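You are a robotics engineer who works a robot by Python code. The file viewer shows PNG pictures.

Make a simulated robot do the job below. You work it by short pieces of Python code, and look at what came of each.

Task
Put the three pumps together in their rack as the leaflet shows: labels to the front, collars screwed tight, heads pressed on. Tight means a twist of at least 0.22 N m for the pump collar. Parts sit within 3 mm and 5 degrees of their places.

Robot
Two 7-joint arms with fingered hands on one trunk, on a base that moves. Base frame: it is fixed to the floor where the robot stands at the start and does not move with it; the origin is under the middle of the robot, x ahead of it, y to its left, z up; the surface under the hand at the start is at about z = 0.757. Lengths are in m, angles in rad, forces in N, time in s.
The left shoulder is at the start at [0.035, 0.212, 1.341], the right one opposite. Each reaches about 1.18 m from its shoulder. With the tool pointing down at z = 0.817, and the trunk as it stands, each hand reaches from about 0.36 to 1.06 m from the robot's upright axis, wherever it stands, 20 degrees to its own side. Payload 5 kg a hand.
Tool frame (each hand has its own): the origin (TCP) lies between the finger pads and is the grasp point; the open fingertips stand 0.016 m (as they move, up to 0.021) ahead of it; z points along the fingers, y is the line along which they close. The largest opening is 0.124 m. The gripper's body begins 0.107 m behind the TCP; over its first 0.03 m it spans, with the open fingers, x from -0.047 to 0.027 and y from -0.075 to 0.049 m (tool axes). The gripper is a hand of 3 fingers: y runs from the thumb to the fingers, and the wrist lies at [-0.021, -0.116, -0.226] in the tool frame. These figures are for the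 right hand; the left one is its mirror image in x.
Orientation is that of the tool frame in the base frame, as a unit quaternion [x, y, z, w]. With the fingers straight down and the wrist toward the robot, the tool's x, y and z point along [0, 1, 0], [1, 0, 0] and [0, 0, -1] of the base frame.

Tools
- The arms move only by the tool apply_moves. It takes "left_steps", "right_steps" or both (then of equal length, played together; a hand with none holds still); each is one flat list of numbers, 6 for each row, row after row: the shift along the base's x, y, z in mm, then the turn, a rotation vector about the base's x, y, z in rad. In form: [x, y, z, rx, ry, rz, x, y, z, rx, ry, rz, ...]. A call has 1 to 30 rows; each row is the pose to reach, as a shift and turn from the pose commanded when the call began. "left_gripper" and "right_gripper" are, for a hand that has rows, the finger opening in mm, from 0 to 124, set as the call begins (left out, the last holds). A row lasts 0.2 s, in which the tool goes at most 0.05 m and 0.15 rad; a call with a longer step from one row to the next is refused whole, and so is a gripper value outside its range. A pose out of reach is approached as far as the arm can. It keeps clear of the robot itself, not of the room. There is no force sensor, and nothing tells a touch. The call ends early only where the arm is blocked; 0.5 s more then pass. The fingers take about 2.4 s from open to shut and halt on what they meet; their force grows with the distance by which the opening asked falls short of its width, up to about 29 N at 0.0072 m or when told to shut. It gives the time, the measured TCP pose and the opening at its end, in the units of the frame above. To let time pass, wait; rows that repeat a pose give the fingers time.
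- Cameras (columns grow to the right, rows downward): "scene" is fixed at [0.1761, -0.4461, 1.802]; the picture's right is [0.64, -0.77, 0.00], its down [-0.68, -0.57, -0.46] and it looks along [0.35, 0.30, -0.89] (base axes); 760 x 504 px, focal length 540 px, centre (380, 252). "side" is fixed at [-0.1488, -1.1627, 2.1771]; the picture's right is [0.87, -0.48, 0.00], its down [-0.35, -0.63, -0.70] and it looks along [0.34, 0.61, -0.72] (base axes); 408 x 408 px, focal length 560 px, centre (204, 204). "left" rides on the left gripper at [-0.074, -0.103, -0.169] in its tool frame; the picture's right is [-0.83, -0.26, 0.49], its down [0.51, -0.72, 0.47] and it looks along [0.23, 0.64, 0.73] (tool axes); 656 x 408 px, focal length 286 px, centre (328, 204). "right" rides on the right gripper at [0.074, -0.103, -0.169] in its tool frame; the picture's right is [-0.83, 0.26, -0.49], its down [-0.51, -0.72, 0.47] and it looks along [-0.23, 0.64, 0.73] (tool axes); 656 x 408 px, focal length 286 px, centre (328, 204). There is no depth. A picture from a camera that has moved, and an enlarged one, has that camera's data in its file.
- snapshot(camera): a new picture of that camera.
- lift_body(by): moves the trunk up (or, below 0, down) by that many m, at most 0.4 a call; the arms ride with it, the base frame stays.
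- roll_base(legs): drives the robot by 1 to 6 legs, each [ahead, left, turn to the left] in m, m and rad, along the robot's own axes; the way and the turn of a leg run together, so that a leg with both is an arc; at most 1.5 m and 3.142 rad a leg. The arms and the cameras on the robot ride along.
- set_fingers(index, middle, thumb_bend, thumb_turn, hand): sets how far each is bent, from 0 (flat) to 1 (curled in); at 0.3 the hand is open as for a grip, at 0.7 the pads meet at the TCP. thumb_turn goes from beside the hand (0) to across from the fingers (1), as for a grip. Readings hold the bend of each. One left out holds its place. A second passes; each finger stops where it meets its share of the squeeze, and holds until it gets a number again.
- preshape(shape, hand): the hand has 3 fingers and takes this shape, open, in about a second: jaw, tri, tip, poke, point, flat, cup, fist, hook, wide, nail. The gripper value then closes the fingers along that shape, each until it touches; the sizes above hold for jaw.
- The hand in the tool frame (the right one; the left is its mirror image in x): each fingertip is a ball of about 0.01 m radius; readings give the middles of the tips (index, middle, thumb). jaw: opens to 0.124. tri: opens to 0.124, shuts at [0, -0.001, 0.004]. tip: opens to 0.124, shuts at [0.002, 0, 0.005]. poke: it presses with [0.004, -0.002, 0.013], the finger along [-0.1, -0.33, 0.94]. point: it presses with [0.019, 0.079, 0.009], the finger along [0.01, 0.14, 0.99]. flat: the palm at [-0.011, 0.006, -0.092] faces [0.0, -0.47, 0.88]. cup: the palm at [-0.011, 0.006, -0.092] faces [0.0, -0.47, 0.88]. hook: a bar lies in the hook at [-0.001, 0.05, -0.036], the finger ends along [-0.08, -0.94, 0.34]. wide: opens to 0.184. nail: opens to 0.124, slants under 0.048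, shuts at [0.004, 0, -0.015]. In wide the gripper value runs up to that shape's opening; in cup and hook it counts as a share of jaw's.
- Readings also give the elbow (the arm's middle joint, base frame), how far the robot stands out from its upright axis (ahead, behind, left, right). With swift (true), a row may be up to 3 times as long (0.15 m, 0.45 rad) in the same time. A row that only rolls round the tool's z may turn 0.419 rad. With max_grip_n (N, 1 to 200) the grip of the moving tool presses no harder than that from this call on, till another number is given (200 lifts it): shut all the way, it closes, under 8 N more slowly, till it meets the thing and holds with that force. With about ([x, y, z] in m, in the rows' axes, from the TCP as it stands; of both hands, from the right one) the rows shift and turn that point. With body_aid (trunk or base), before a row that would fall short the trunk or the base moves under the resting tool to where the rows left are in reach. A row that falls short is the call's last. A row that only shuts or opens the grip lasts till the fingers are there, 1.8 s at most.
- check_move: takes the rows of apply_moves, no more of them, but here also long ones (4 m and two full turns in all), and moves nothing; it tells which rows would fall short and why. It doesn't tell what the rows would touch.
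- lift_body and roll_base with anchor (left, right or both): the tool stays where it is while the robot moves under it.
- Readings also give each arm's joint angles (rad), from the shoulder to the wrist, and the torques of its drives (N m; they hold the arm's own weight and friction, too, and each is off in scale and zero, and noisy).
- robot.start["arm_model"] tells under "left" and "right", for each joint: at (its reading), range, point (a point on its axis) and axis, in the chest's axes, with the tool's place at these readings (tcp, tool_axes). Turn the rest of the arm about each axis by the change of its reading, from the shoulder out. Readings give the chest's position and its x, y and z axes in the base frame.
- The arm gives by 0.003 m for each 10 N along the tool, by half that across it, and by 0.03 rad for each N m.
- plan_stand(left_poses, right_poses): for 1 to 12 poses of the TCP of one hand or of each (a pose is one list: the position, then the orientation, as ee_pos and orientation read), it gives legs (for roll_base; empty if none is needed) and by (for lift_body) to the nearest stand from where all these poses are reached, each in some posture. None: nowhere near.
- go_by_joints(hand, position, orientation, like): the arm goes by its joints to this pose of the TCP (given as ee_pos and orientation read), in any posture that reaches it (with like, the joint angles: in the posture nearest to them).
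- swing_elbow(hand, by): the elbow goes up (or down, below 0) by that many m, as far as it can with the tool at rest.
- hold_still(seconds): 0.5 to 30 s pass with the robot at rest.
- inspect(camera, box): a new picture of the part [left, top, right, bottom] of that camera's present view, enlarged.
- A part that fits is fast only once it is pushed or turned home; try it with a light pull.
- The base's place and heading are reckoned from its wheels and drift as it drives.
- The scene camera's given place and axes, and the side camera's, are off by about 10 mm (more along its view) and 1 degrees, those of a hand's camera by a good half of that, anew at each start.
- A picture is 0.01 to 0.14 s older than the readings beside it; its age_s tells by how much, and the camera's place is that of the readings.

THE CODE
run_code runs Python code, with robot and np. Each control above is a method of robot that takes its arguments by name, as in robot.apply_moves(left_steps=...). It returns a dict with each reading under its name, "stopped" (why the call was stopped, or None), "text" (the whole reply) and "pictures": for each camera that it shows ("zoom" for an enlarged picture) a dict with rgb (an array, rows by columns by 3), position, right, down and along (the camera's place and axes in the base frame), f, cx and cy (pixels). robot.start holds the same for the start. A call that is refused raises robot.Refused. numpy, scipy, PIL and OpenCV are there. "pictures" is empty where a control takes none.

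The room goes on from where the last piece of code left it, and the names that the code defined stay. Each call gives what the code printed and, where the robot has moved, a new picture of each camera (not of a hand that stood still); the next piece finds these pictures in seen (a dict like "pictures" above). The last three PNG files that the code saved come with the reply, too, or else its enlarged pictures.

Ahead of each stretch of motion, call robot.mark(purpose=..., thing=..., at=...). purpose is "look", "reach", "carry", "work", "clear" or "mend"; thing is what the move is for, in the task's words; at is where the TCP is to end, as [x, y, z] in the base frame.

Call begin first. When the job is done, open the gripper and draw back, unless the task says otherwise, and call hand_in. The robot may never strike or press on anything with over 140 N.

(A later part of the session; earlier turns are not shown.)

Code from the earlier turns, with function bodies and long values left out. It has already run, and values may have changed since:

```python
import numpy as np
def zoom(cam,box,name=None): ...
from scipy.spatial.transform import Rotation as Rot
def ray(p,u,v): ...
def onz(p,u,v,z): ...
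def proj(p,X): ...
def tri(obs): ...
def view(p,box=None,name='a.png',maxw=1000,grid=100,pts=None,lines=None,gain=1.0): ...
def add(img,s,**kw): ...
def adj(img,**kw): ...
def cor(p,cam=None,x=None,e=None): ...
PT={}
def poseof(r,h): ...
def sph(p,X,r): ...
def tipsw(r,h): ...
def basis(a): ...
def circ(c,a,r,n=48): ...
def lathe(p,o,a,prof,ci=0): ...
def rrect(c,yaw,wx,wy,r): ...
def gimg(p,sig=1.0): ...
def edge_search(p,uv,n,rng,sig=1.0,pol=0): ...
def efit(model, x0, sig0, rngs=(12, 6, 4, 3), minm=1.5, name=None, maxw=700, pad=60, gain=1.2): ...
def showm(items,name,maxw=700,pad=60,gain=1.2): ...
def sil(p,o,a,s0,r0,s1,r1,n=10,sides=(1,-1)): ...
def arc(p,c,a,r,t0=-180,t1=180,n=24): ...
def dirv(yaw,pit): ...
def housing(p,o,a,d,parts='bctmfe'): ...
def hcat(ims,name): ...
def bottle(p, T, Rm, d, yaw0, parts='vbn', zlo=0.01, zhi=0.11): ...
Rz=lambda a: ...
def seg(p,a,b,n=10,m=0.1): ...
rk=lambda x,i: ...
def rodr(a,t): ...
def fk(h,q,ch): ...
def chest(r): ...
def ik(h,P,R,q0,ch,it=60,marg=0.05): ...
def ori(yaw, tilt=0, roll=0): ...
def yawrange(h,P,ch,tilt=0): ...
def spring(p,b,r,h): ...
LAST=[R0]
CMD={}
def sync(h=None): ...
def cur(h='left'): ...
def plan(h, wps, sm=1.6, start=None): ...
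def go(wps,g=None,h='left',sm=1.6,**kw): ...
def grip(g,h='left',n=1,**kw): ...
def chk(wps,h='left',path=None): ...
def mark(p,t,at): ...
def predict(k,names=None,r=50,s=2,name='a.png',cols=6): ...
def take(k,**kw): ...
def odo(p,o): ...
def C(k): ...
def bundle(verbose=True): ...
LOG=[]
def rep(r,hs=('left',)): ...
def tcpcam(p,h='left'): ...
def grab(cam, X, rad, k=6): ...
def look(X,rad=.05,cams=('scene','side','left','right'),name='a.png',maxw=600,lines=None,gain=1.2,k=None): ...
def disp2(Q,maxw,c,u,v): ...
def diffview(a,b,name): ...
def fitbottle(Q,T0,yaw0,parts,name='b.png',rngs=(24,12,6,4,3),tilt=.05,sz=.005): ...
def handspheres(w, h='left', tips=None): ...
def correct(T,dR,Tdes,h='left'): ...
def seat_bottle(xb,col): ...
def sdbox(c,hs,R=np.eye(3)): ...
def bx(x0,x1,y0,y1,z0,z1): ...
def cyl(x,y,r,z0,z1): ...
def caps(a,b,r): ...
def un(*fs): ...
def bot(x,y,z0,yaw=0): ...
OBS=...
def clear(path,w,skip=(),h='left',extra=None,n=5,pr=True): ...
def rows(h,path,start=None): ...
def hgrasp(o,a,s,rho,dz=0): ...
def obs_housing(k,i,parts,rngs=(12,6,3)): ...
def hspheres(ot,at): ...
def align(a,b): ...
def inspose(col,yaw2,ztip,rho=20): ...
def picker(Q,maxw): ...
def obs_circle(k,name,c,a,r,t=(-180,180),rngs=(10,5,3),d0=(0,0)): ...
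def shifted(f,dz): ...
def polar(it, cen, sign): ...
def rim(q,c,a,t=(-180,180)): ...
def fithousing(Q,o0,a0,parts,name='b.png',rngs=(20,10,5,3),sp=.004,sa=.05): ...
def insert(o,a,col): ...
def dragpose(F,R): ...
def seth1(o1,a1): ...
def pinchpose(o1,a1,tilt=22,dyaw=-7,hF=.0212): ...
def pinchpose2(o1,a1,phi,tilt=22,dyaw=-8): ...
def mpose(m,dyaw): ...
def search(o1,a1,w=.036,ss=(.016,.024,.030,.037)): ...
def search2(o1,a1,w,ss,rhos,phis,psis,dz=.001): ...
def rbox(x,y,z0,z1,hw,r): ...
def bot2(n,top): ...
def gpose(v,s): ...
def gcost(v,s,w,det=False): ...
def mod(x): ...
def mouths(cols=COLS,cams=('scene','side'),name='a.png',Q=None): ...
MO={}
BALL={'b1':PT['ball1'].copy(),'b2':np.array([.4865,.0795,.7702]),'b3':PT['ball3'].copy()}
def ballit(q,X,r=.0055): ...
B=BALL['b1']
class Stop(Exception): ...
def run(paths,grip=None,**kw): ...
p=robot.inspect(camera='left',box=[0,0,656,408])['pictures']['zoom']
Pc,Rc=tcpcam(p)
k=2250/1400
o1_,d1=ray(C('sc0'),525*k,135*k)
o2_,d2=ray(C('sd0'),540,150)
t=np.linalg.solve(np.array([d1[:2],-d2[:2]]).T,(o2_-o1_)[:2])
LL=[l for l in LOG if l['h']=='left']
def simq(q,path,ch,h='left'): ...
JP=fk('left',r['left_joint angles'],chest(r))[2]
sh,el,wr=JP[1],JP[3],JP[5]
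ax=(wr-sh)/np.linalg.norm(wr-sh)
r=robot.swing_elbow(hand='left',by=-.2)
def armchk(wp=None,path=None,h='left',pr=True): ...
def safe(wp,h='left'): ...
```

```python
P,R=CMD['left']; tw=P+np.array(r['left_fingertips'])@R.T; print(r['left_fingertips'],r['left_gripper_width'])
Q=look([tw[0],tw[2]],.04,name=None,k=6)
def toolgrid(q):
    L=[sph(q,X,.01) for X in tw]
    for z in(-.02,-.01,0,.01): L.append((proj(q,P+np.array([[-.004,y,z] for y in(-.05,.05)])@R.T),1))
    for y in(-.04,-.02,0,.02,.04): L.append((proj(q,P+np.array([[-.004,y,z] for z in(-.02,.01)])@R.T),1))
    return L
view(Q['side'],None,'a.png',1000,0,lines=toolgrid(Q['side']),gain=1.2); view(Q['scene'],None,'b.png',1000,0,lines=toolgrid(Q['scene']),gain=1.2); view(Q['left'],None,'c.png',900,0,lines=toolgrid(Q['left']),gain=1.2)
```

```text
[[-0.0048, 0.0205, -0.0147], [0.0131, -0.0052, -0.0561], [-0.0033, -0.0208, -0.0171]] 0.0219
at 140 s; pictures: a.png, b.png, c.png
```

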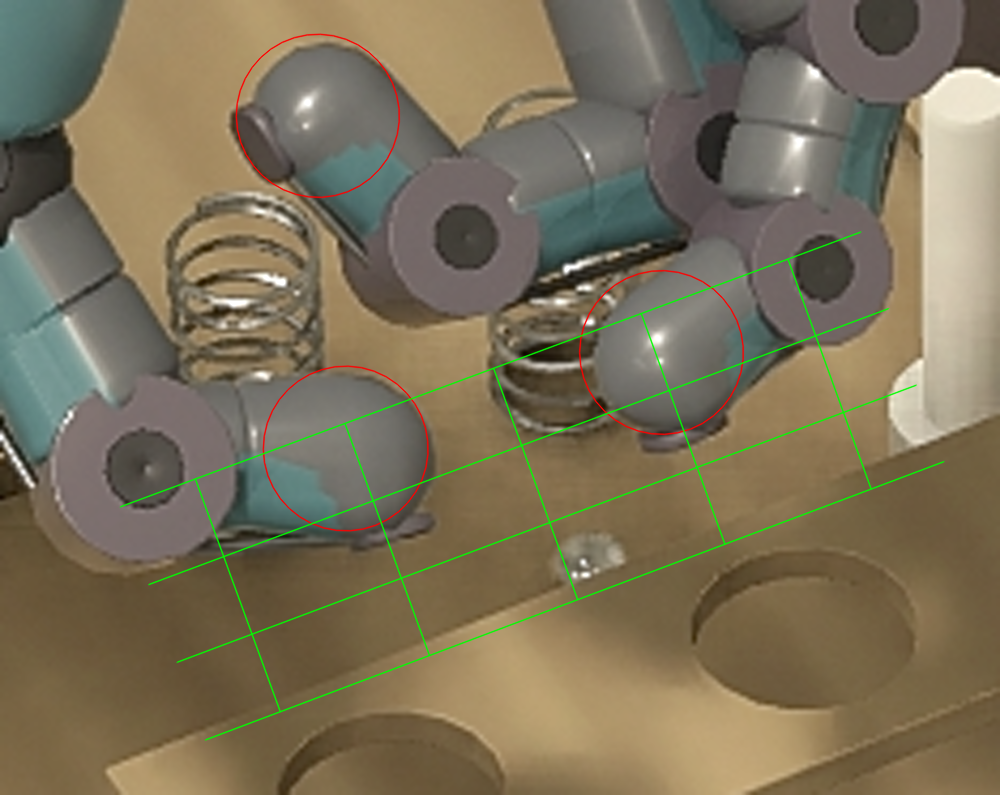

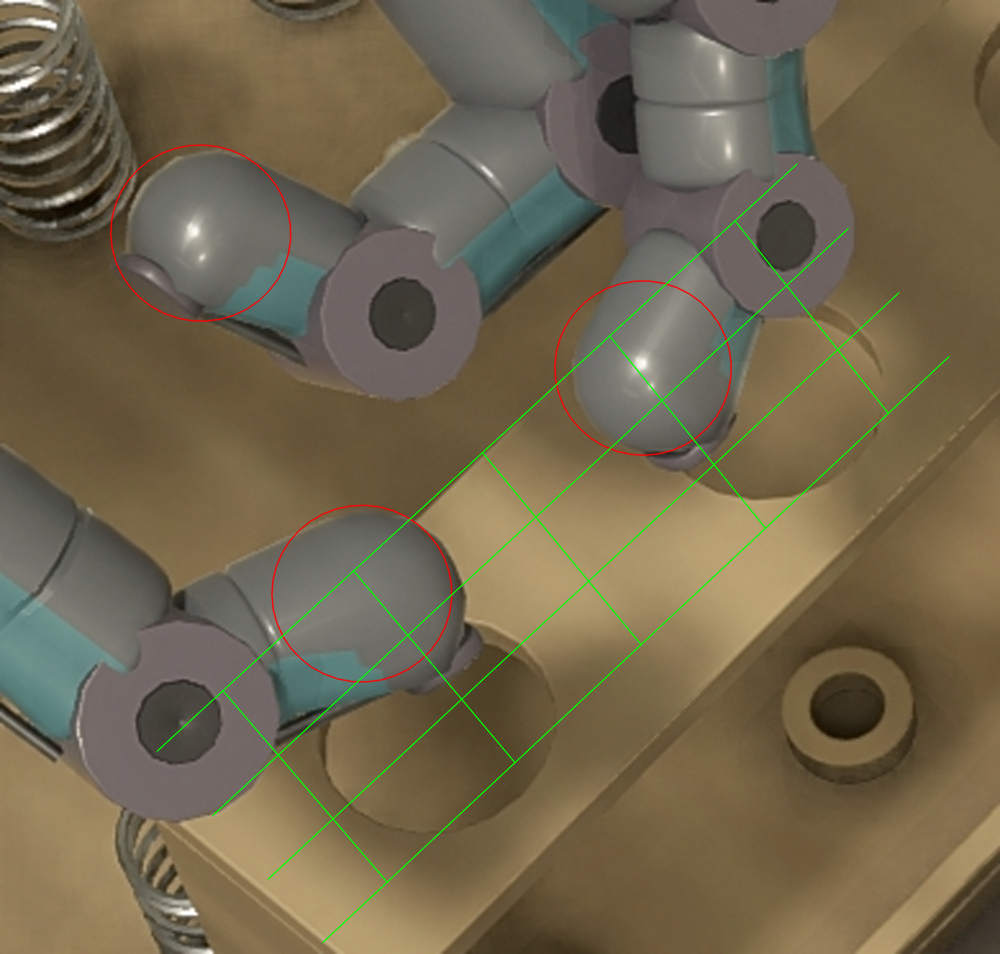

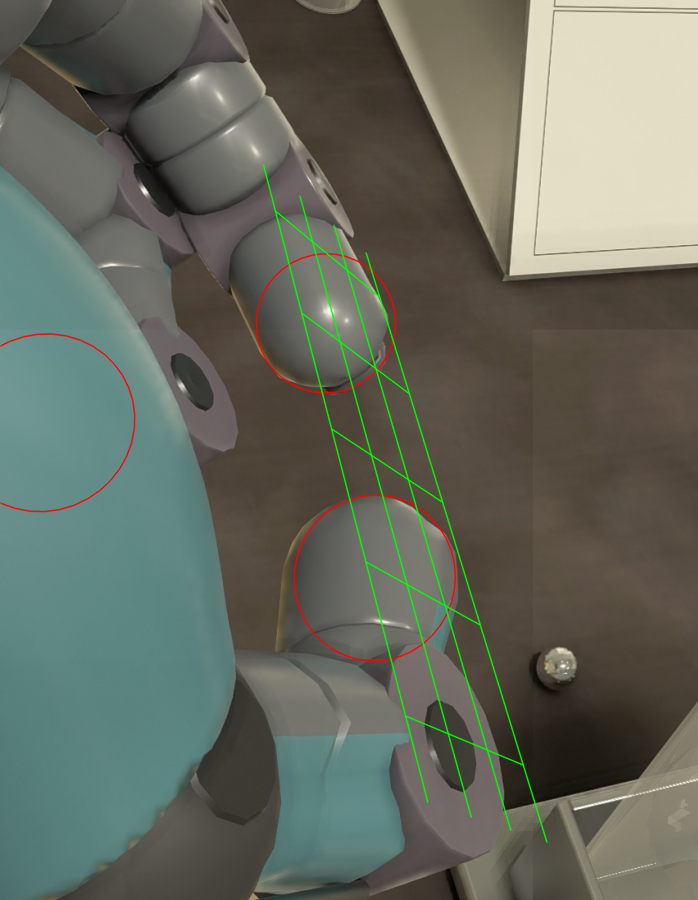

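```python
_hs=handspheres; SHAPE=['nail']
def handspheres(w,h='left',tips=None):
    if SHAPE[0]=='jaw' or h!='left': return _hs(w,h)
    a=(w-.022)*500
    if SHAPE[0]=='nail':
        I=[((-4.8,20.5+a,-14),10.5),((-5,41+.9*a,-19),11),((-8,48+.6*a,-50),13),((-17,37,-99),13)]
        T=[((-3.3,-20.8-a,-15.5),11.5),((-3,-46-.9*a,-22),13),((-3,-58-.5*a,-64),14.5),((-8,-45,-95),20),((-15,-32.5,-125),18)]
    else:
        t=w*500+10.3; b=t-41
        I=[((-2,t,4.8),10),((-4,48.3+.84*b,-14.1-.13*b),11),((-7,52.5+.61*b,-45.3-.2*b),13),((-17,37,-99),13)]
        T=[((-1,-t,3),10.5),((0,-51.8-.85*b,-22.7),13),((-1,-54-.5*b,-64),14.5),((-8,-43-.25*b,-95),20),((-15,-32.5,-125),18)]
    Mi=[((13,-5,-56),10),((14,10,-38),11),((15,42,-47),13),((12,42.7,-103),14)]
    S=[]
    for ch in(I,Mi,T):
        for (p,r),(p2,r2) in zip(ch[:-1],ch[1:]):
            for s in np.linspace(0,1,5)[:-1]: S.append([*(np.array(p)*(1-s)+np.array(p2)*s),r*(1-s)+r2*s])
        S.append([*ch[-1][0],ch[-1][1]])
    return np.vstack([np.array(S)/1000,_hs(w,h)[43:]])
OBS['rings']=un(*[cyl(.429,y,.015,.75,.7735) for y in(.153,.198,.243)],*[cyl(.3696,y,.006,.75,.773) for y in(.154,.199,.244)])
def ballpose(B,yaw,h,tilt=0,roll=0):
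    R=ori(yaw,tilt,roll); return np.array([B[0],B[1],B[2]-.006+h])-R@[-.004,0,-.0035],R
B=BALL['b1']; Pb,Rg=ballpose(B,0,0)
wp=[(Pb+[0,-.02,.14],Rg),(Pb+[0,0,.08],Rg),(Pb+[0,0,.014],Rg,.025)]
clear(plan('left',wp+[(Pb,Rg,.005)]),.022,n=6); safe(wp)
mark('reach','ball',Pb); r=go(wp); print(r['left_fingertips'])
def toolpose():
    p=robot.inspect(camera='left',box=[0,0,656,408])['pictures']['zoom']; Pc,Rc=tcpcam(p); Pm,Rm=cur()
    return (Pc+Pm+CMD['left'][0])/3,Rot.from_matrix([Rc,Rm,CMD['left'][1]]).mean().as_matrix()
def tipl(q,P,R,idx=(0,2)): return [sph(q,P+R@LAST[0]['left_fingertips'][i],(.0092,.0092,.0103)[i]) for i in idx]
P,R=toolpose(); print(R.T@(B-P))
Q=look([B,B+[0,0,.02]],.035,('scene','side','left'),maxw=600,lines=lambda q:tipl(q,P,R)+[sph(q,B,.006)],gain=1.4,k=6)
```

```text
clear: tray -0mm(row14,s0), rings 6mm(row14,s30), table 8mm(row14,s0), rim 16mm(row14,s4), s2 22mm(row14,s35), s1 30mm(row10,s26)
arm: ok True elbow ymax 0.428 end [0.   0.41 1.02] forearm [('hd1', 118), ('hd2', 123)] q [ 0.55  0.8  -0.59  1.81  0.43 -1.06  0.68]
left t=143.1 stopped None pos [0.5048 0.169  0.7747] err mm [ 1.2 -0.5  0.1] rot err [ 0.0014  0.0042 -0.0028] w 0.0219 q [ 0.56  0.8  -0.59  1.81  0.43 -1.06  0.68]
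   elbow [0.0025, 0.4128, 1.0192] out [0.738, 0.26, 0.637, 0.7]
[[-0.0048, 0.0205, -0.0147], [0.0131, -0.0052, -0.0561], [-0.0027, -0.0218, -0.0167]]
[-0.0037 -0.0007  0.0044]
at 143 s; pictures: scene, left, side, a.png
```

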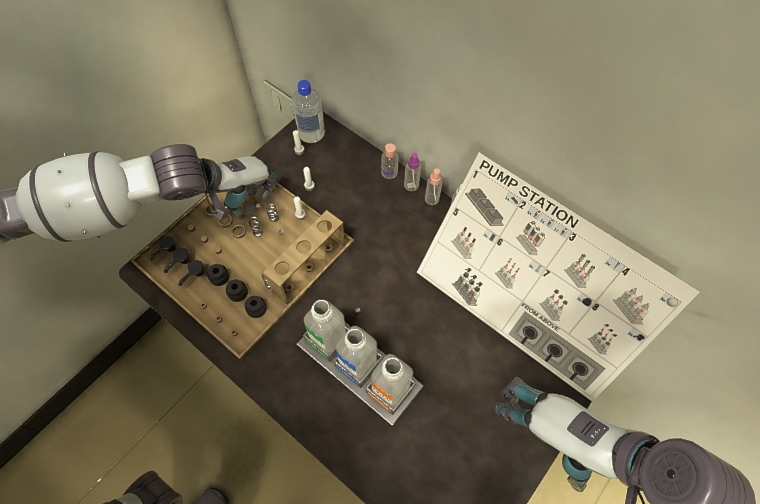

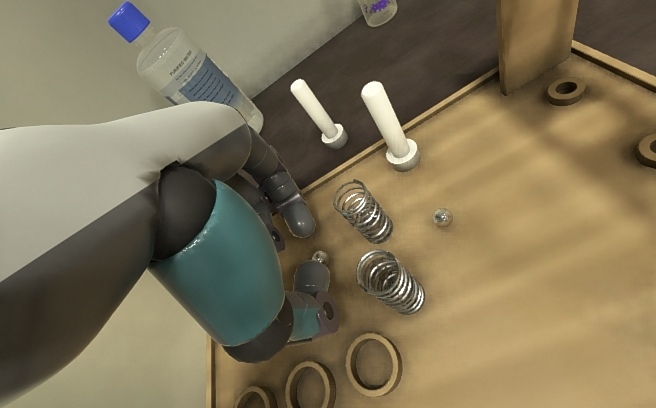

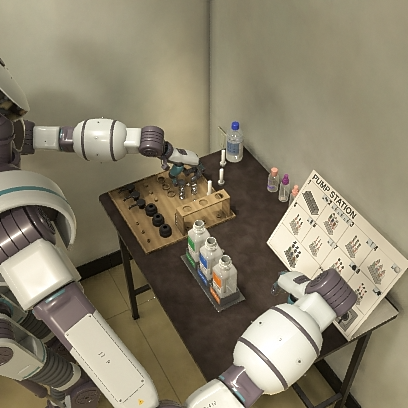

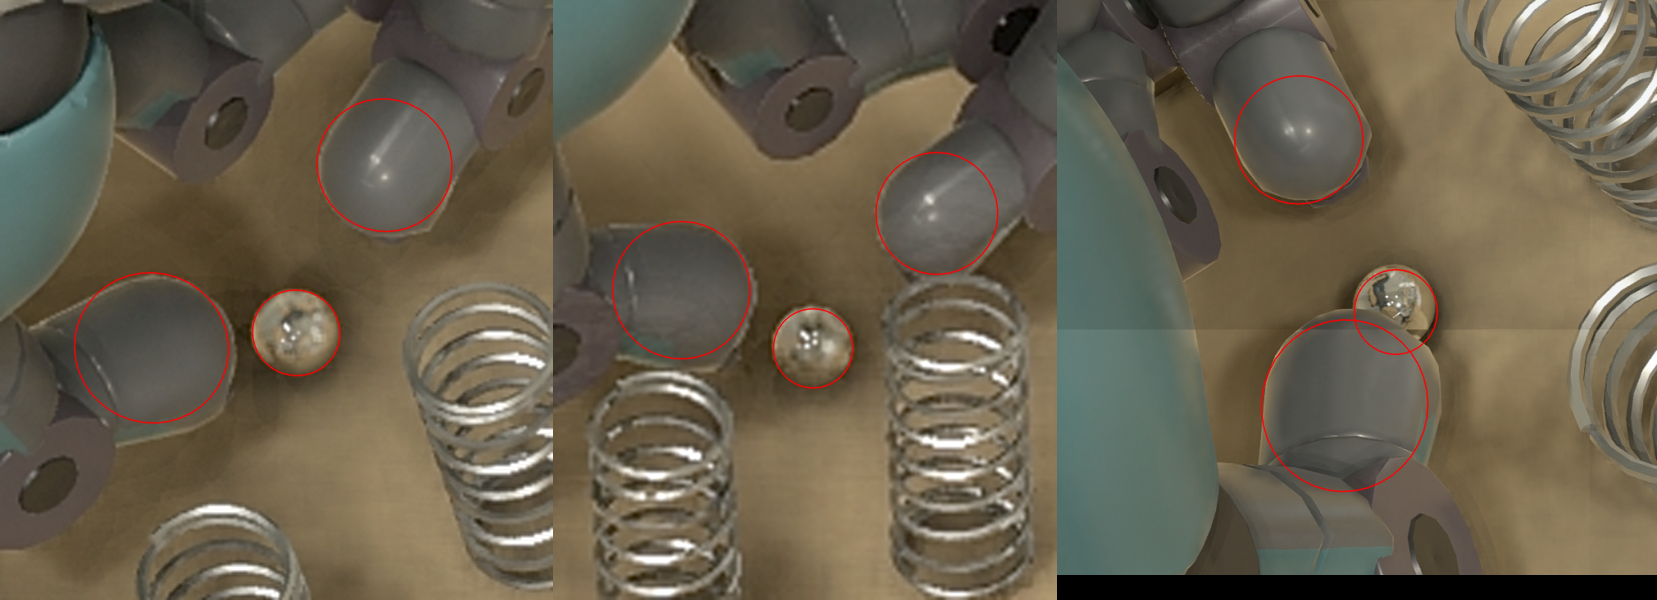

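```python
Pb=Pb+[-.0005,0,-.0008]
r=go([(Pb+[0,0,.003],Rg,.006),(Pb,Rg,.003)],sm=1); print(r['left_fingertips'])
r=grip(0,max_grip_n=5); print(r['left_fingertips'])
P,R=toolpose()
Q=look([B,B+[0,0,.02]],.035,('scene','side','left'),maxw=600,lines=lambda q:tipl(q,P,R)+[sph(q,B,.006)],gain=1.4,k=6)
```

```text
left t=144.2 stopped None pos [0.5049 0.1702 0.7596] err mm [ 1.8  0.7 -0.2] rot err [ 0.0014  0.0042 -0.0028] w 0.022 q [ 0.55  0.78 -0.6   1.78  0.42 -1.04  0.68]
   elbow [0.0011, 0.4072, 1.0131] out [0.738, 0.26, 0.633, 0.7]
[[-0.0048, 0.0205, -0.0147], [0.0131, -0.0052, -0.0561], [-0.0027, -0.0218, -0.0167]]
left t=145.5 stopped None pos [0.5046 0.17   0.7592] err mm [ 1.5  0.5 -0.6] rot err [ 0.0014  0.0042 -0.0028] w 0.0079 q [ 0.55  0.78 -0.6   1.78  0.42 -1.04  0.68]
   elbow [0.0011, 0.4072, 1.0131] out [0.731, 0.26, 0.633, 0.7]
[[-0.0059, 0.0129, -0.0154], [0.0127, -0.0052, -0.0587], [-0.0027, -0.0151, -0.0177]]
at 146 s; pictures: scene, left, side, a.png
```

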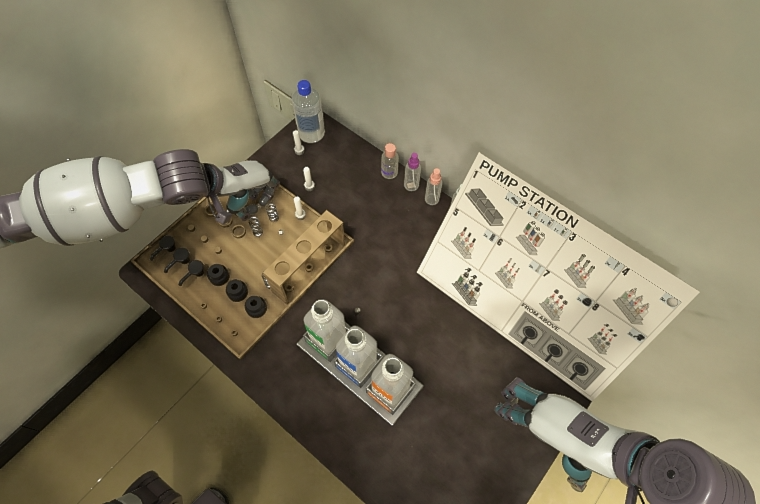

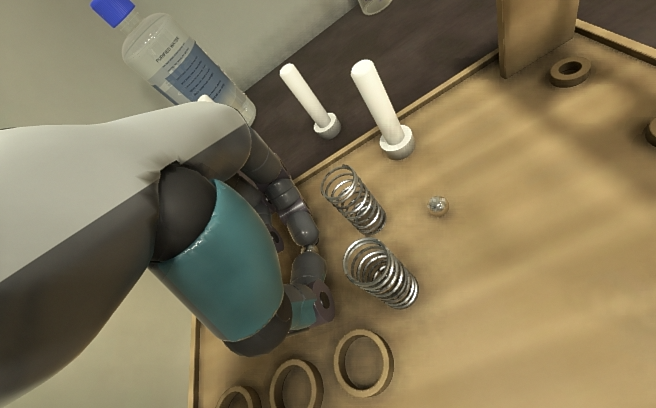

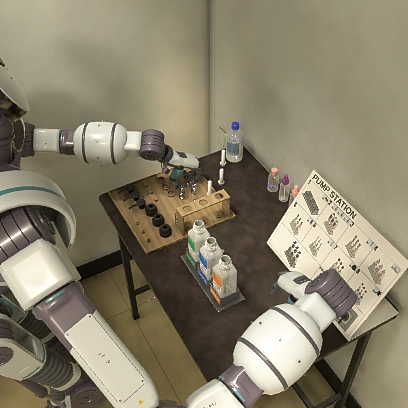

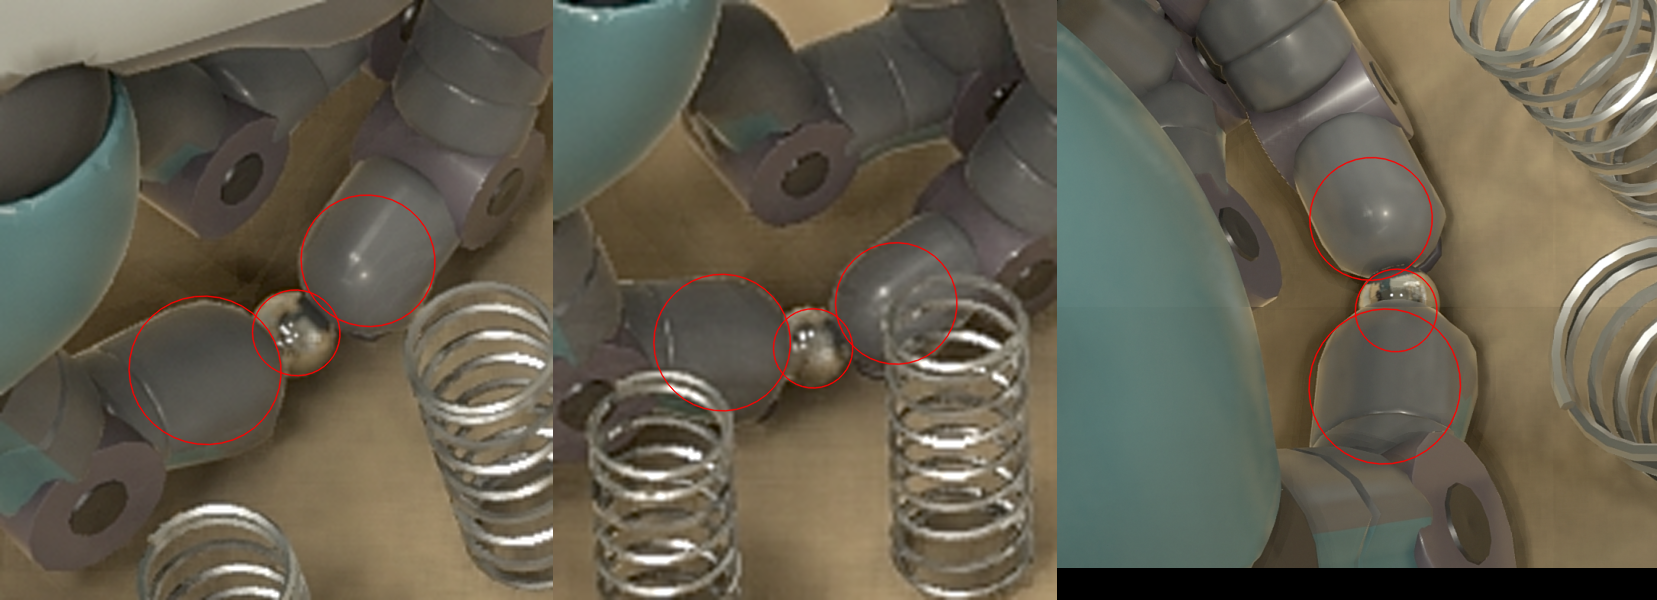

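```python
mark('carry','ball',[*MO['orange'][:2],.94])
r=go([(Pb+[0,0,.024],Rg,.008)],sm=1); print(r['left_fingertips'])
P,R=toolpose(); Bh=P+R@[-.004,-.001,-.0105]
Q=look([Bh],.035,('scene','side','left'),maxw=600,lines=lambda q:tipl(q,P,R)+[sph(q,Bh,.006)],gain=1.4,k=6)
```

```text
left t=146.8 stopped None pos [0.5047 0.1685 0.7824] err mm [ 1.6 -1.  -1.4] rot err [ 0.0014  0.0042 -0.0028] w 0.0059 q [ 0.56  0.8  -0.58  1.82  0.44 -1.08  0.68]
   elbow [0.0069, 0.411, 1.0194] out [0.73, 0.26, 0.639, 0.7]
[[-0.006, 0.0117, -0.0141], [0.0125, -0.0033, -0.0679], [-0.0023, -0.0144, -0.0164]]
at 147 s; pictures: scene, left, side, a.png
```

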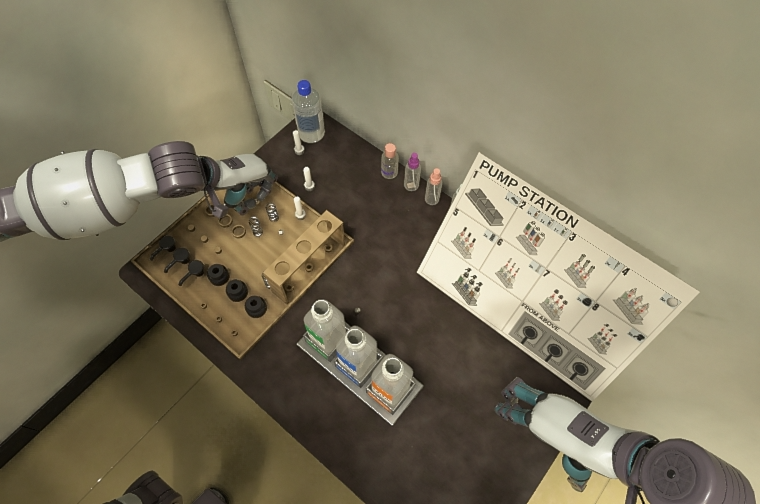

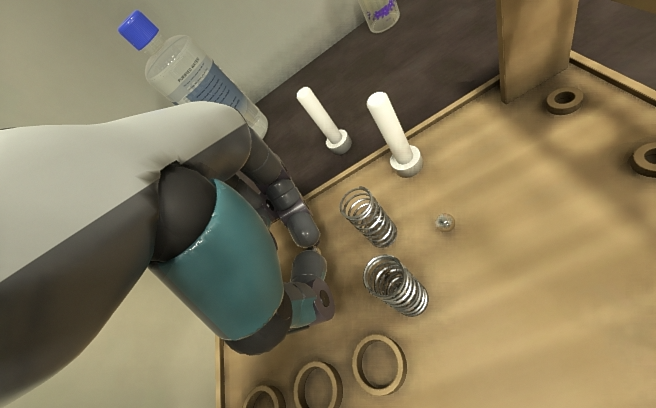

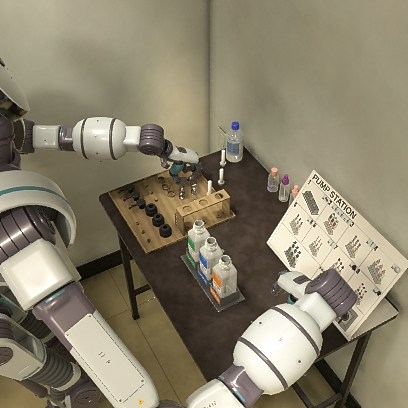

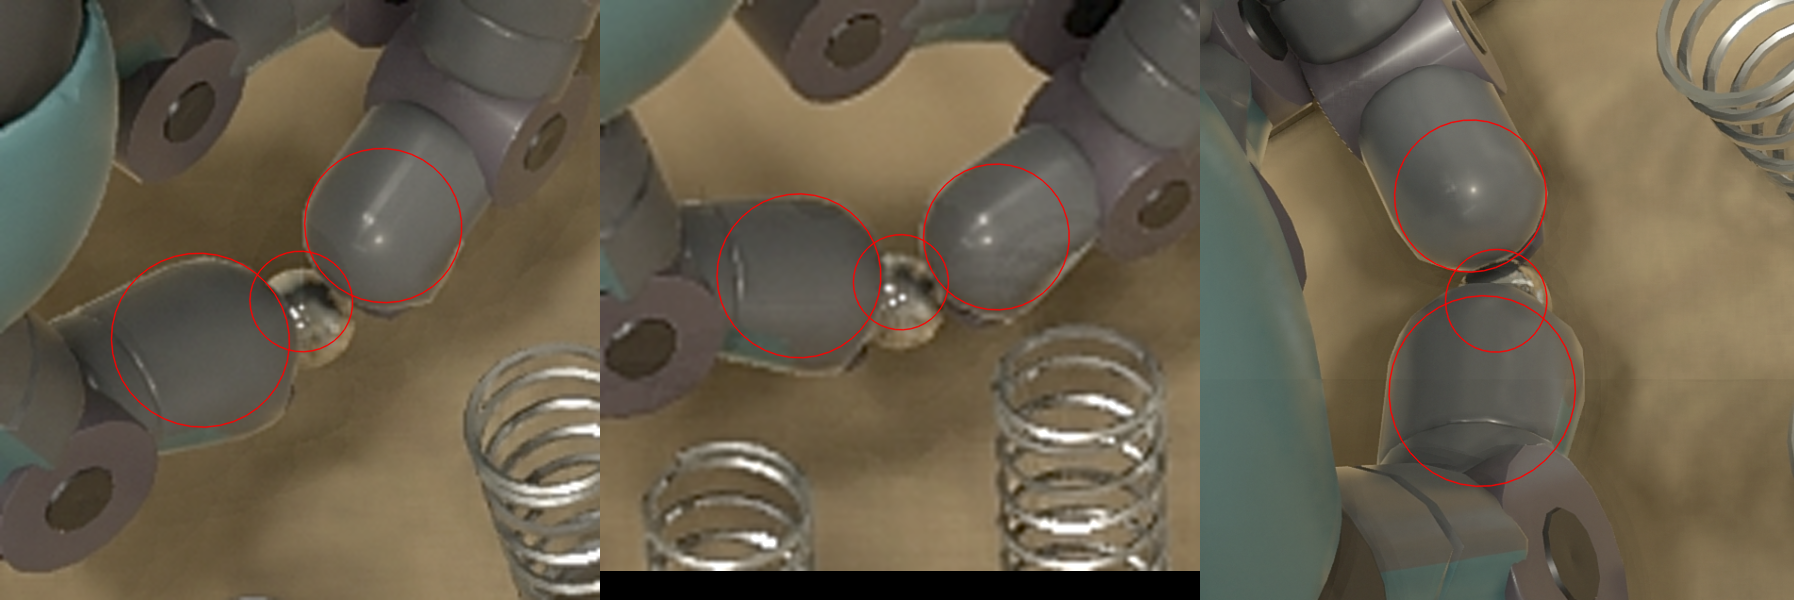

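```python
def ballfit(Q,X0,name='a.png'):
    def mod(x): return [it for c,q in Q.items() if c!='left' for it in [(q,circ(x,x-q['position'],.006,40))]]
    return efit(mod,X0,[.002]*3,rngs=(4,3,2),name=name,maxw=450,pad=45,gain=1.4)
pk=picker(Q,600); X1,e=tri([pk('scene',305,317),pk('side',897,301)]); X1=ballfit(Q,X1,None); print(R.T@(X1-P))
r=robot.hold_still(seconds=2); LAST[0]=r; print(r['left_fingertips'],r['left_gripper_width'])
Q=look([Bh],.025,('scene','side'),name=None); X2=ballfit(Q,X1); print((X2-X1)*1000)
```

```text
fit: n=57/80 med=0.25px inl=0.91
[-0.0041 -0.0019 -0.0076]
[[-0.0055, 0.0121, -0.0143], [0.0135, -0.0034, -0.069], [-0.0023, -0.0144, -0.0164]] 0.0062
 fit: n=57/80 med=0.28px inl=0.84
[0.047  0.1765 0.2553]
at 149 s; pictures: scene, side, a.png
```

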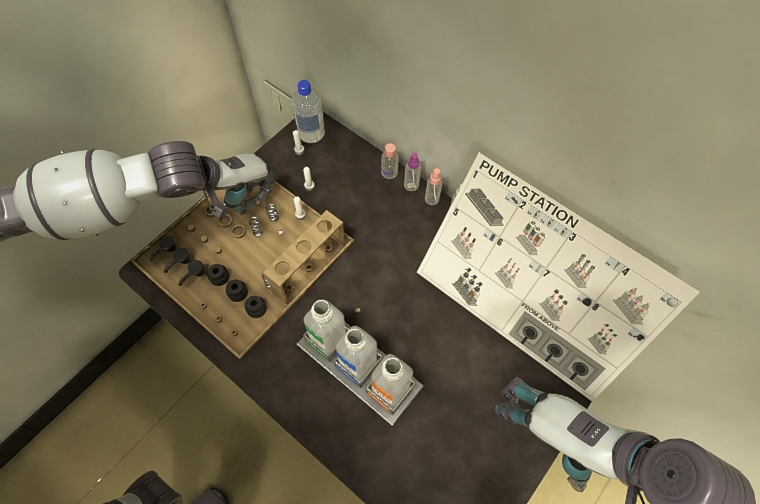

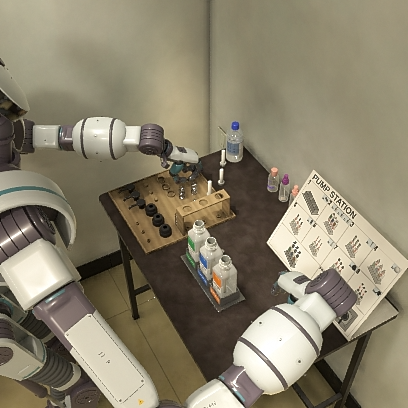

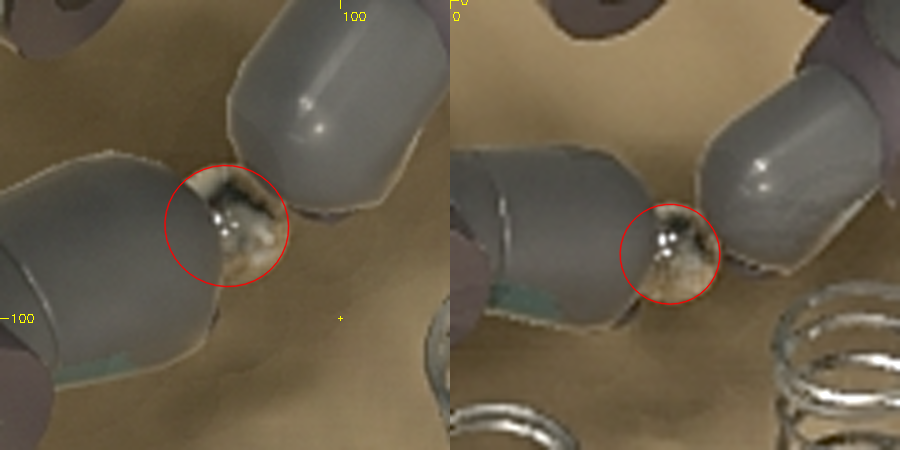

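```python
import inspect as _i
from PIL import Image
ps={c:robot.snapshot(camera=c)['pictures'][c] for c in ['scene','side','left','right']}
im=Image.fromarray(ps['scene']['rgb']).resize((1520,1008),Image.LANCZOS); im.save('a.png')
im=Image.fromarray(ps['left']['rgb']).resize((1312,816),Image.LANCZOS); im.save('b.png')
im=Image.fromarray(ps['right']['rgb']).resize((1312,816),Image.LANCZOS); im.save('c.png')
import dis
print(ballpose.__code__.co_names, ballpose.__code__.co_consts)
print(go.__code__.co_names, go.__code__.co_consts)
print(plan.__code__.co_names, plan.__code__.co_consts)
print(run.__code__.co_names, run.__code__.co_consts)
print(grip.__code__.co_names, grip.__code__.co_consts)
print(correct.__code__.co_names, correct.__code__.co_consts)
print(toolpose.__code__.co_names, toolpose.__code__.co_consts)
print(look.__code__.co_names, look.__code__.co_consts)
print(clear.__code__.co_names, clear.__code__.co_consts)
```

```text
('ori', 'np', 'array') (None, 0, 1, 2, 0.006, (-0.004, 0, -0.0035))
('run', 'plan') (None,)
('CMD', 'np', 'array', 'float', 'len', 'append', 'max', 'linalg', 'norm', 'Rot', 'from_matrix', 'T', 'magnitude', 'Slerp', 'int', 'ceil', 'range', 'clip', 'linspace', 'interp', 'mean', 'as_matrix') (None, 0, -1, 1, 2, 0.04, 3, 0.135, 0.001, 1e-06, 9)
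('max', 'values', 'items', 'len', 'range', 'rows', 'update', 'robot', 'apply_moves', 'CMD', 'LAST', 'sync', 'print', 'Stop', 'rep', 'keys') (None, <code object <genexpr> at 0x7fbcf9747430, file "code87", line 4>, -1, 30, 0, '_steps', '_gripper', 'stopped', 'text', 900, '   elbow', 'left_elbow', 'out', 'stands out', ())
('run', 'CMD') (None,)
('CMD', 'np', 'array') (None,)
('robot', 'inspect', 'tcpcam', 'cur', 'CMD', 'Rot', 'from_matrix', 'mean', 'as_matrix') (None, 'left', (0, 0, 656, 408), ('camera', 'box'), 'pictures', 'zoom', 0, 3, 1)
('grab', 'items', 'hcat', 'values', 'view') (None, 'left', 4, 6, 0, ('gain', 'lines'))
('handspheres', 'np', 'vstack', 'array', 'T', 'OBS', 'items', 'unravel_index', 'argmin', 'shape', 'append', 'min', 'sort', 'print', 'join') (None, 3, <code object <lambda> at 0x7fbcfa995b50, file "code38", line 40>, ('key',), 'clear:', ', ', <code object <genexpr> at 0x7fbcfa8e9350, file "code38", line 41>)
at 149 s; pictures: a.png, b.png, c.png
```

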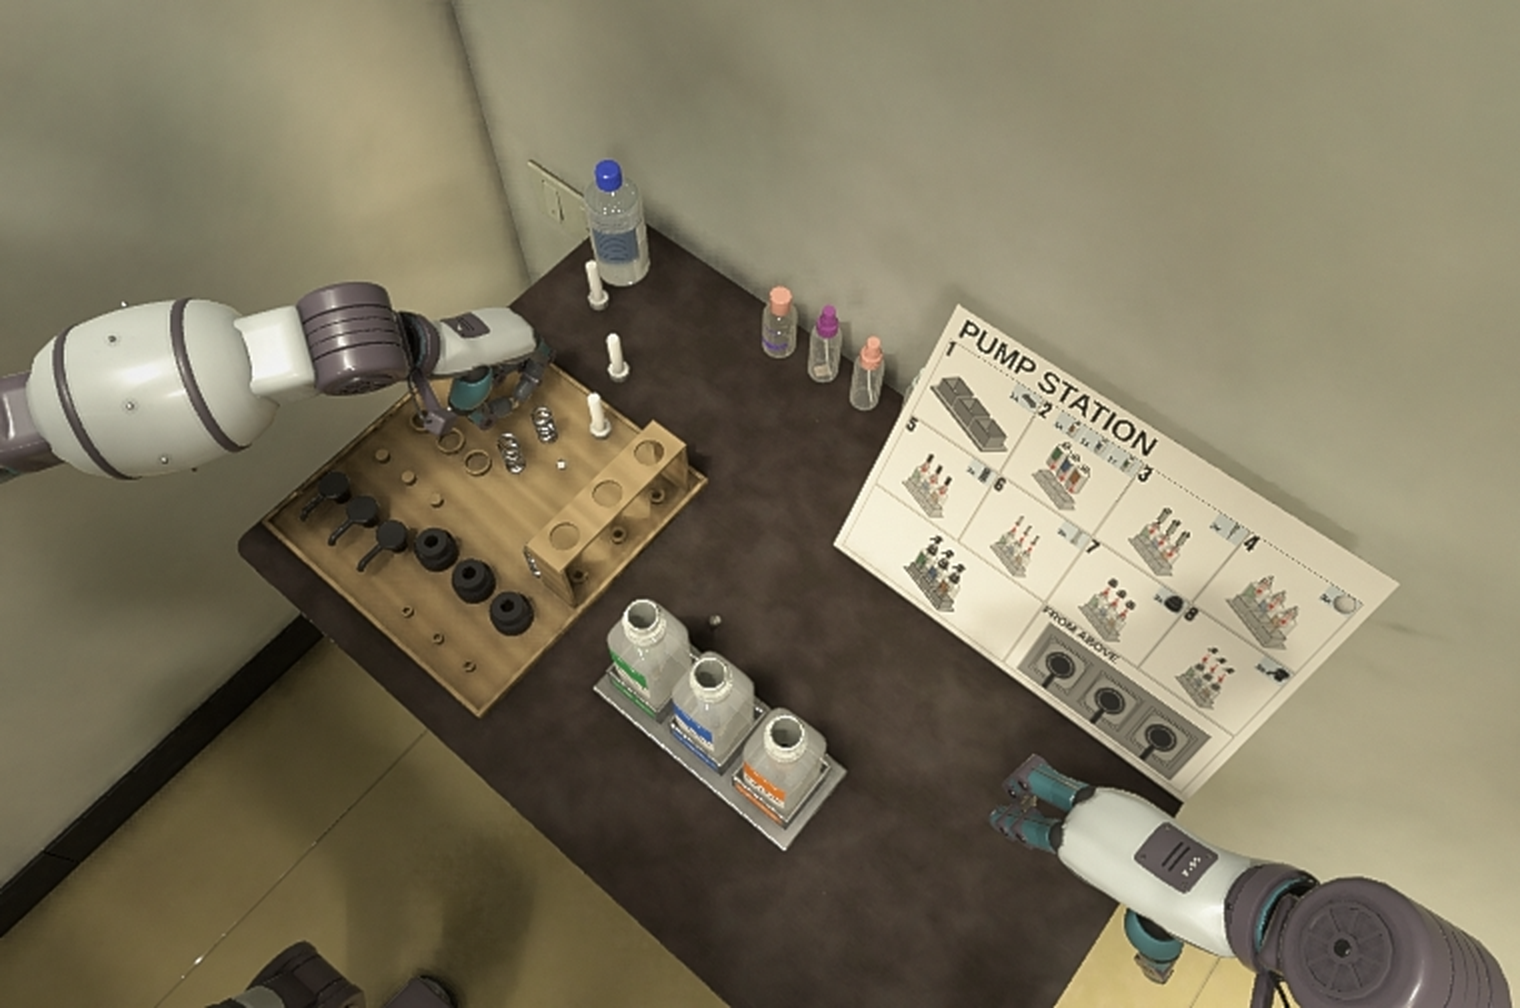

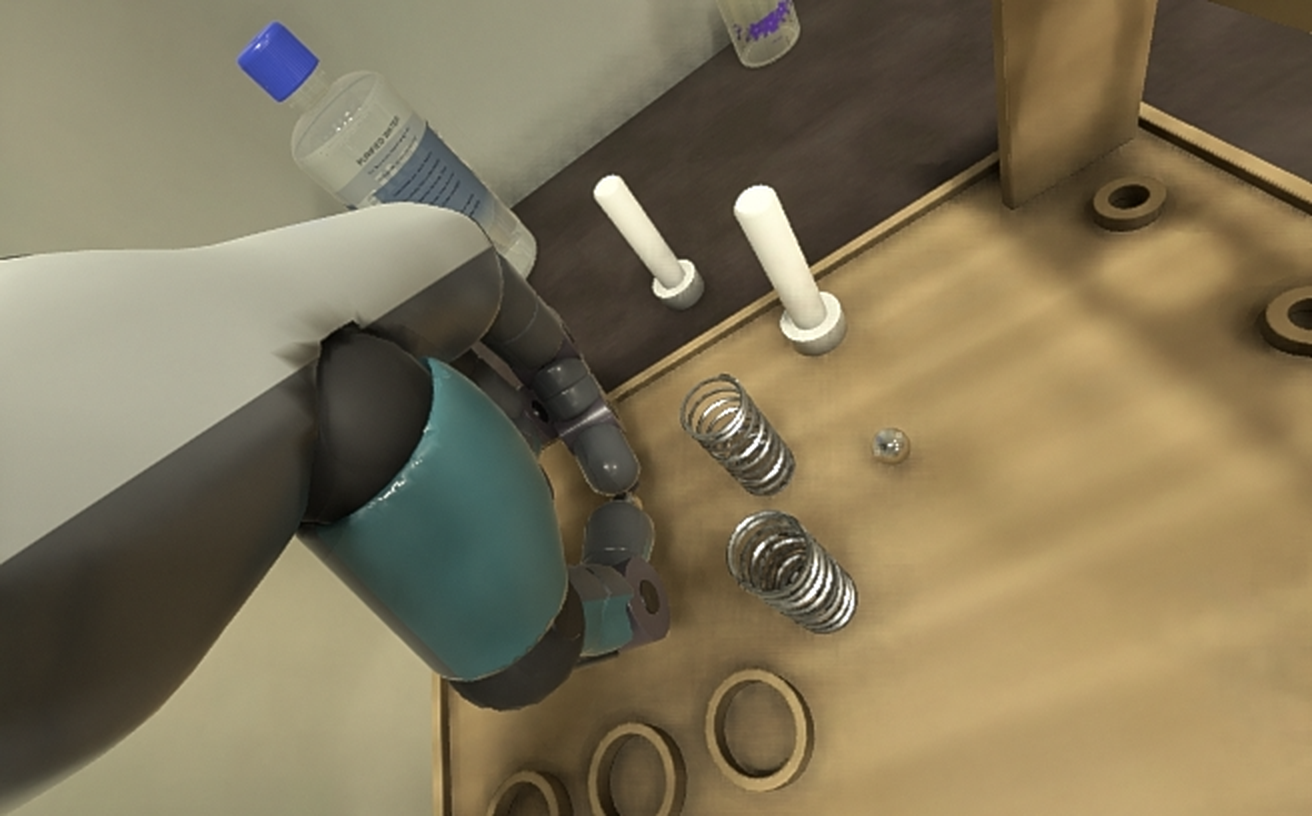

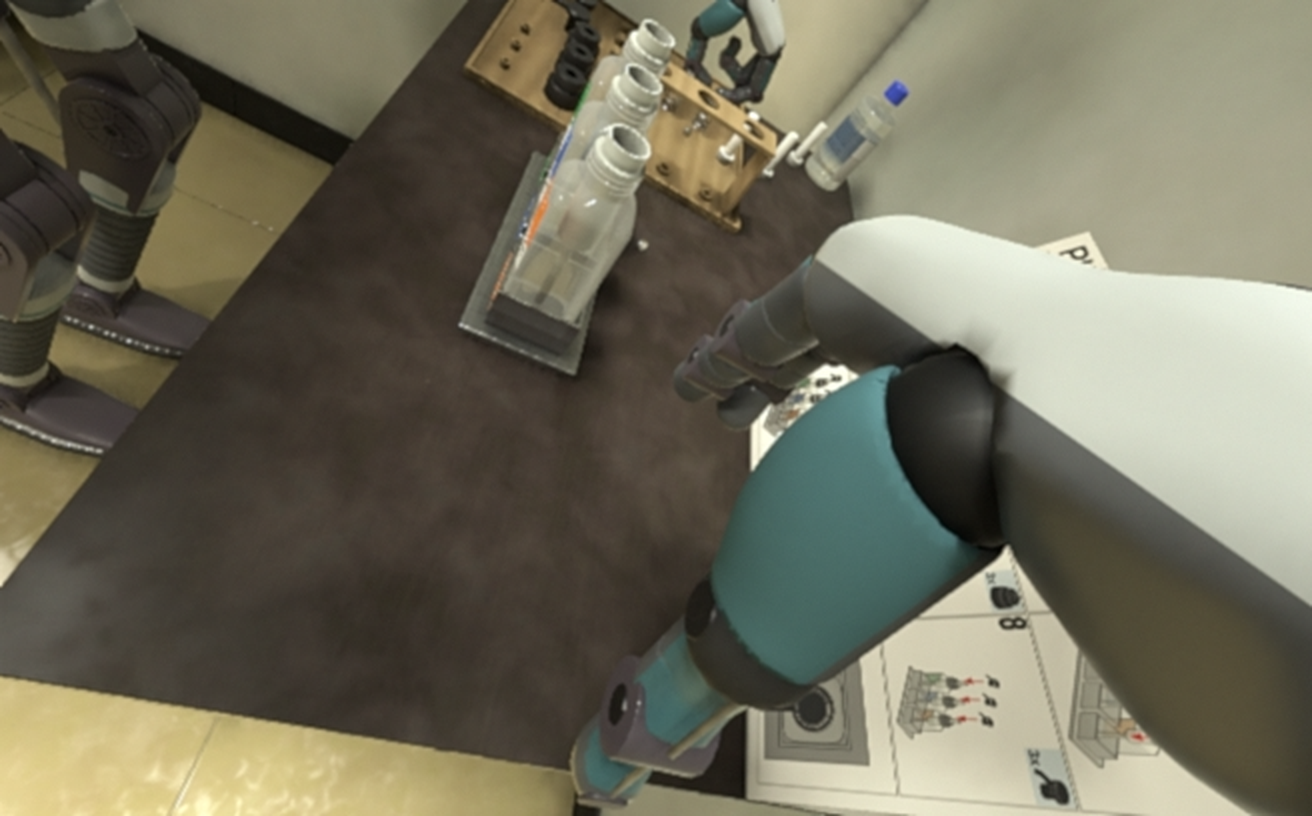

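```python
Q=look(np.array([0.48,0.115,0.79]),rad=0.065,cams=('scene','side','left'),name='a.png',maxw=620,gain=1.1)
for k,p in Q.items(): print(k,p['rgb'].shape,p['f'])
```

```text
scene (372, 372, 3) 3241.2000000000003
side (228, 222, 3) 3363.0
left (884, 884, 3) 1144.48
at 149 s; pictures: a.png
```

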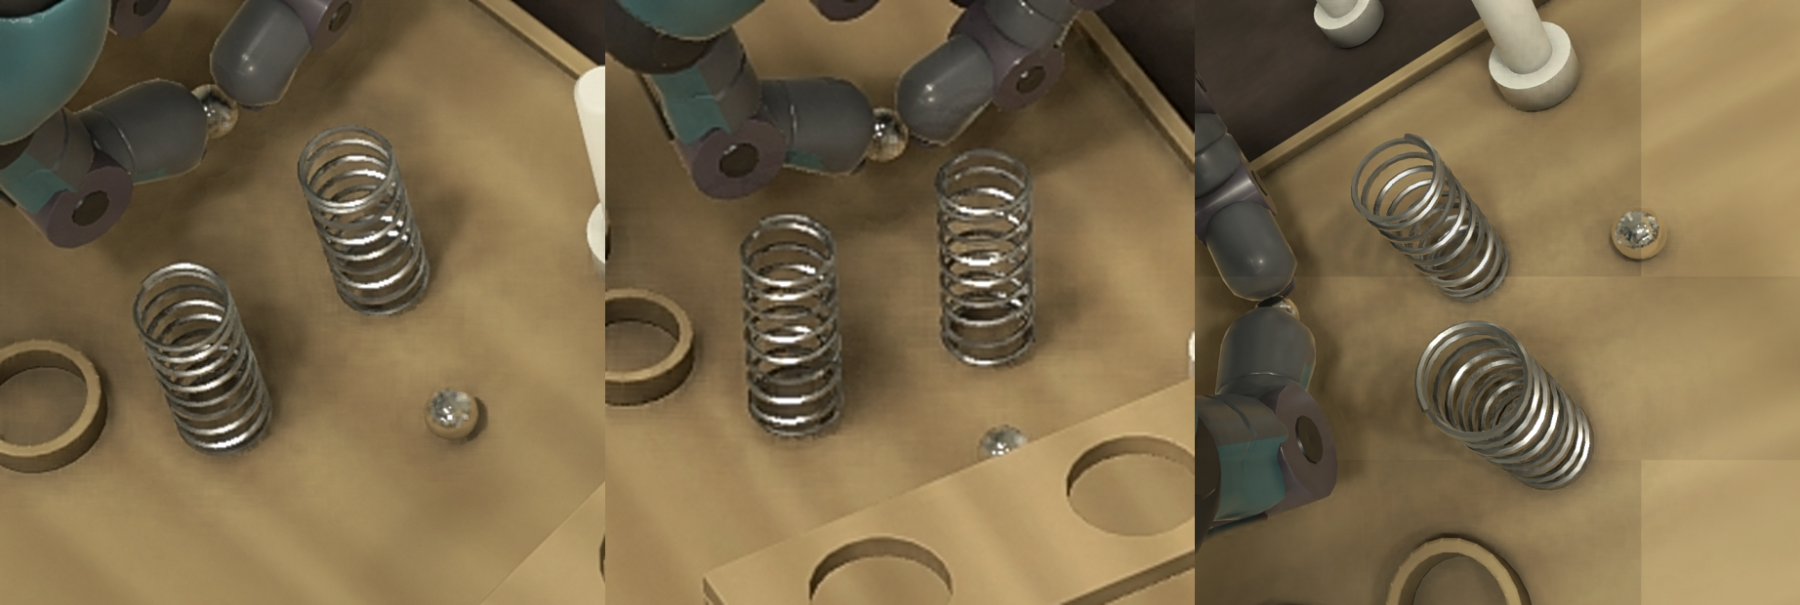

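```python
print(Image.open('a.png').size)
pk=picker(Q,620)
for nm,pts in {'s1':[(347,168),(983,183),(1396,180)],'s2':[(184,305),(787,247),(1473,378)],'b2':[(451,413),(1002,449),(1637,235)]}.items():
    try:
        print(nm,tri([pk(c,*uv) for c,uv in zip(['scene','side','left'],pts)]))
    except Exception as e: print(e)
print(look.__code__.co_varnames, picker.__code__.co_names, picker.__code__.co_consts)
```

```text
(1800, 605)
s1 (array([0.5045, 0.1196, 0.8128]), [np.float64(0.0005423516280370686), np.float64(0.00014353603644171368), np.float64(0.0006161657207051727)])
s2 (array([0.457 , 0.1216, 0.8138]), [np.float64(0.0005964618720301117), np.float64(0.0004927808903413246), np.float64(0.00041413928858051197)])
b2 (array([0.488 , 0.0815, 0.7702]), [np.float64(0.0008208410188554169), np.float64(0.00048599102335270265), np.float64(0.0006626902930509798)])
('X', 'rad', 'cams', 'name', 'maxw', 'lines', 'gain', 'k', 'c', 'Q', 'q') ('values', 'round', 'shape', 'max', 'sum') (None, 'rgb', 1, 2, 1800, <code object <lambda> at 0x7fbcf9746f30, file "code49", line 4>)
at 149 s; pictures: none, as the robot has not moved
```

```python
PT['s1']=np.array([0.5045,0.1196,0.813]); PT['s2']=np.array([0.457,0.1216,0.8135])
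bt=np.array([-0.0041,-0.0019,-0.0076])
def overmouth(col,R,t,h):
    return MO[col]+np.array([0,0,h])-R@t
R1=ori(-15)
P1=overmouth('orange',R1,bt,0.022)
p0=CMD['left'][0]
wp=[(p0+[0,0,0.03],None,0.015),(np.array([0.49,0.15,0.90]),None,0.035),(np.array([0.42,-0.08,0.99]),ori(-8),0.04),(P1+[0.005,0.03,0.02],R1,0.04),(P1,R1,0.02)]
safe(wp)
path=plan('left',wp)
clear(path,0.006)
print(len(path),P1)
```

```text
arm: ok True elbow ymax 0.430 end [0.18 0.12 0.97] forearm [('green', 104), ('hd1', 129)] q [ 0.91  0.14 -1.07  2.02  0.16 -1.77  0.91]
clear: orange 17mm(row19,s0), s2 24mm(row0,s31), s1 27mm(row0,s0), tray 28mm(row0,s0), rings 31mm(row0,s30)
20 [ 0.3782 -0.3115  0.9522]
at 149 s; pictures: scene, side
```

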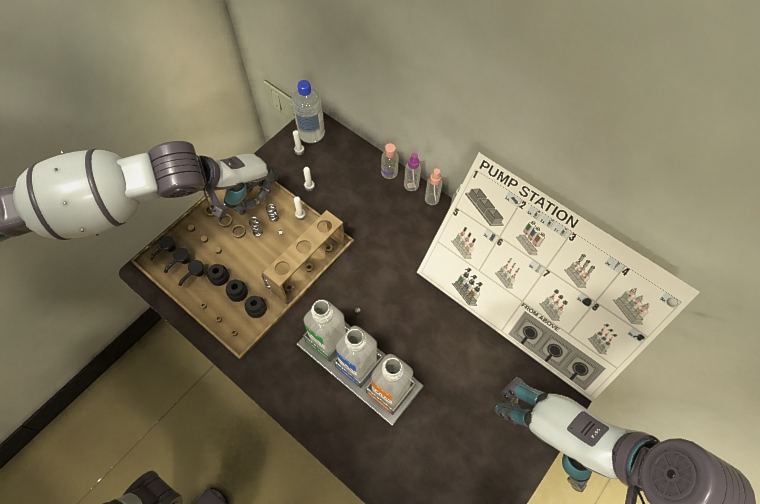

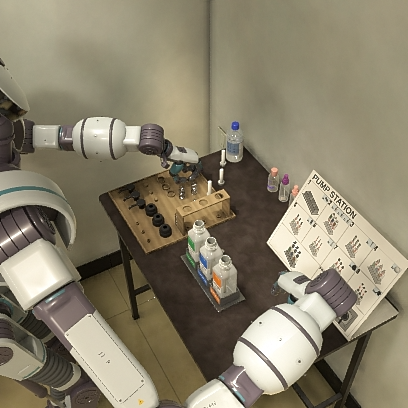

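```python
mark('carry','ball (to orange bottle housing)',P1-[0,0,0.013])
go(wp)
Q=look(MO['orange']+[0,0,0.012],rad=0.04,cams=('scene','side','right','left'),name='a.png',maxw=450,gain=1.1)
print(Image.open('a.png').size)
```

```text
left t=153.2 stopped None pos [ 0.3795 -0.3114  0.952 ] err mm [ 1.3  0.1 -0.2] rot err [0.0044 0.0008 0.0036] w 0.0062 q [ 0.96  0.16 -1.1   2.02  0.2  -1.76  0.96]
   elbow [0.1919, 0.1273, 0.983] out [0.638, 0.26, 0.344, 0.7]
(1800, 450)
at 153 s; pictures: scene, left, side, a.png
```

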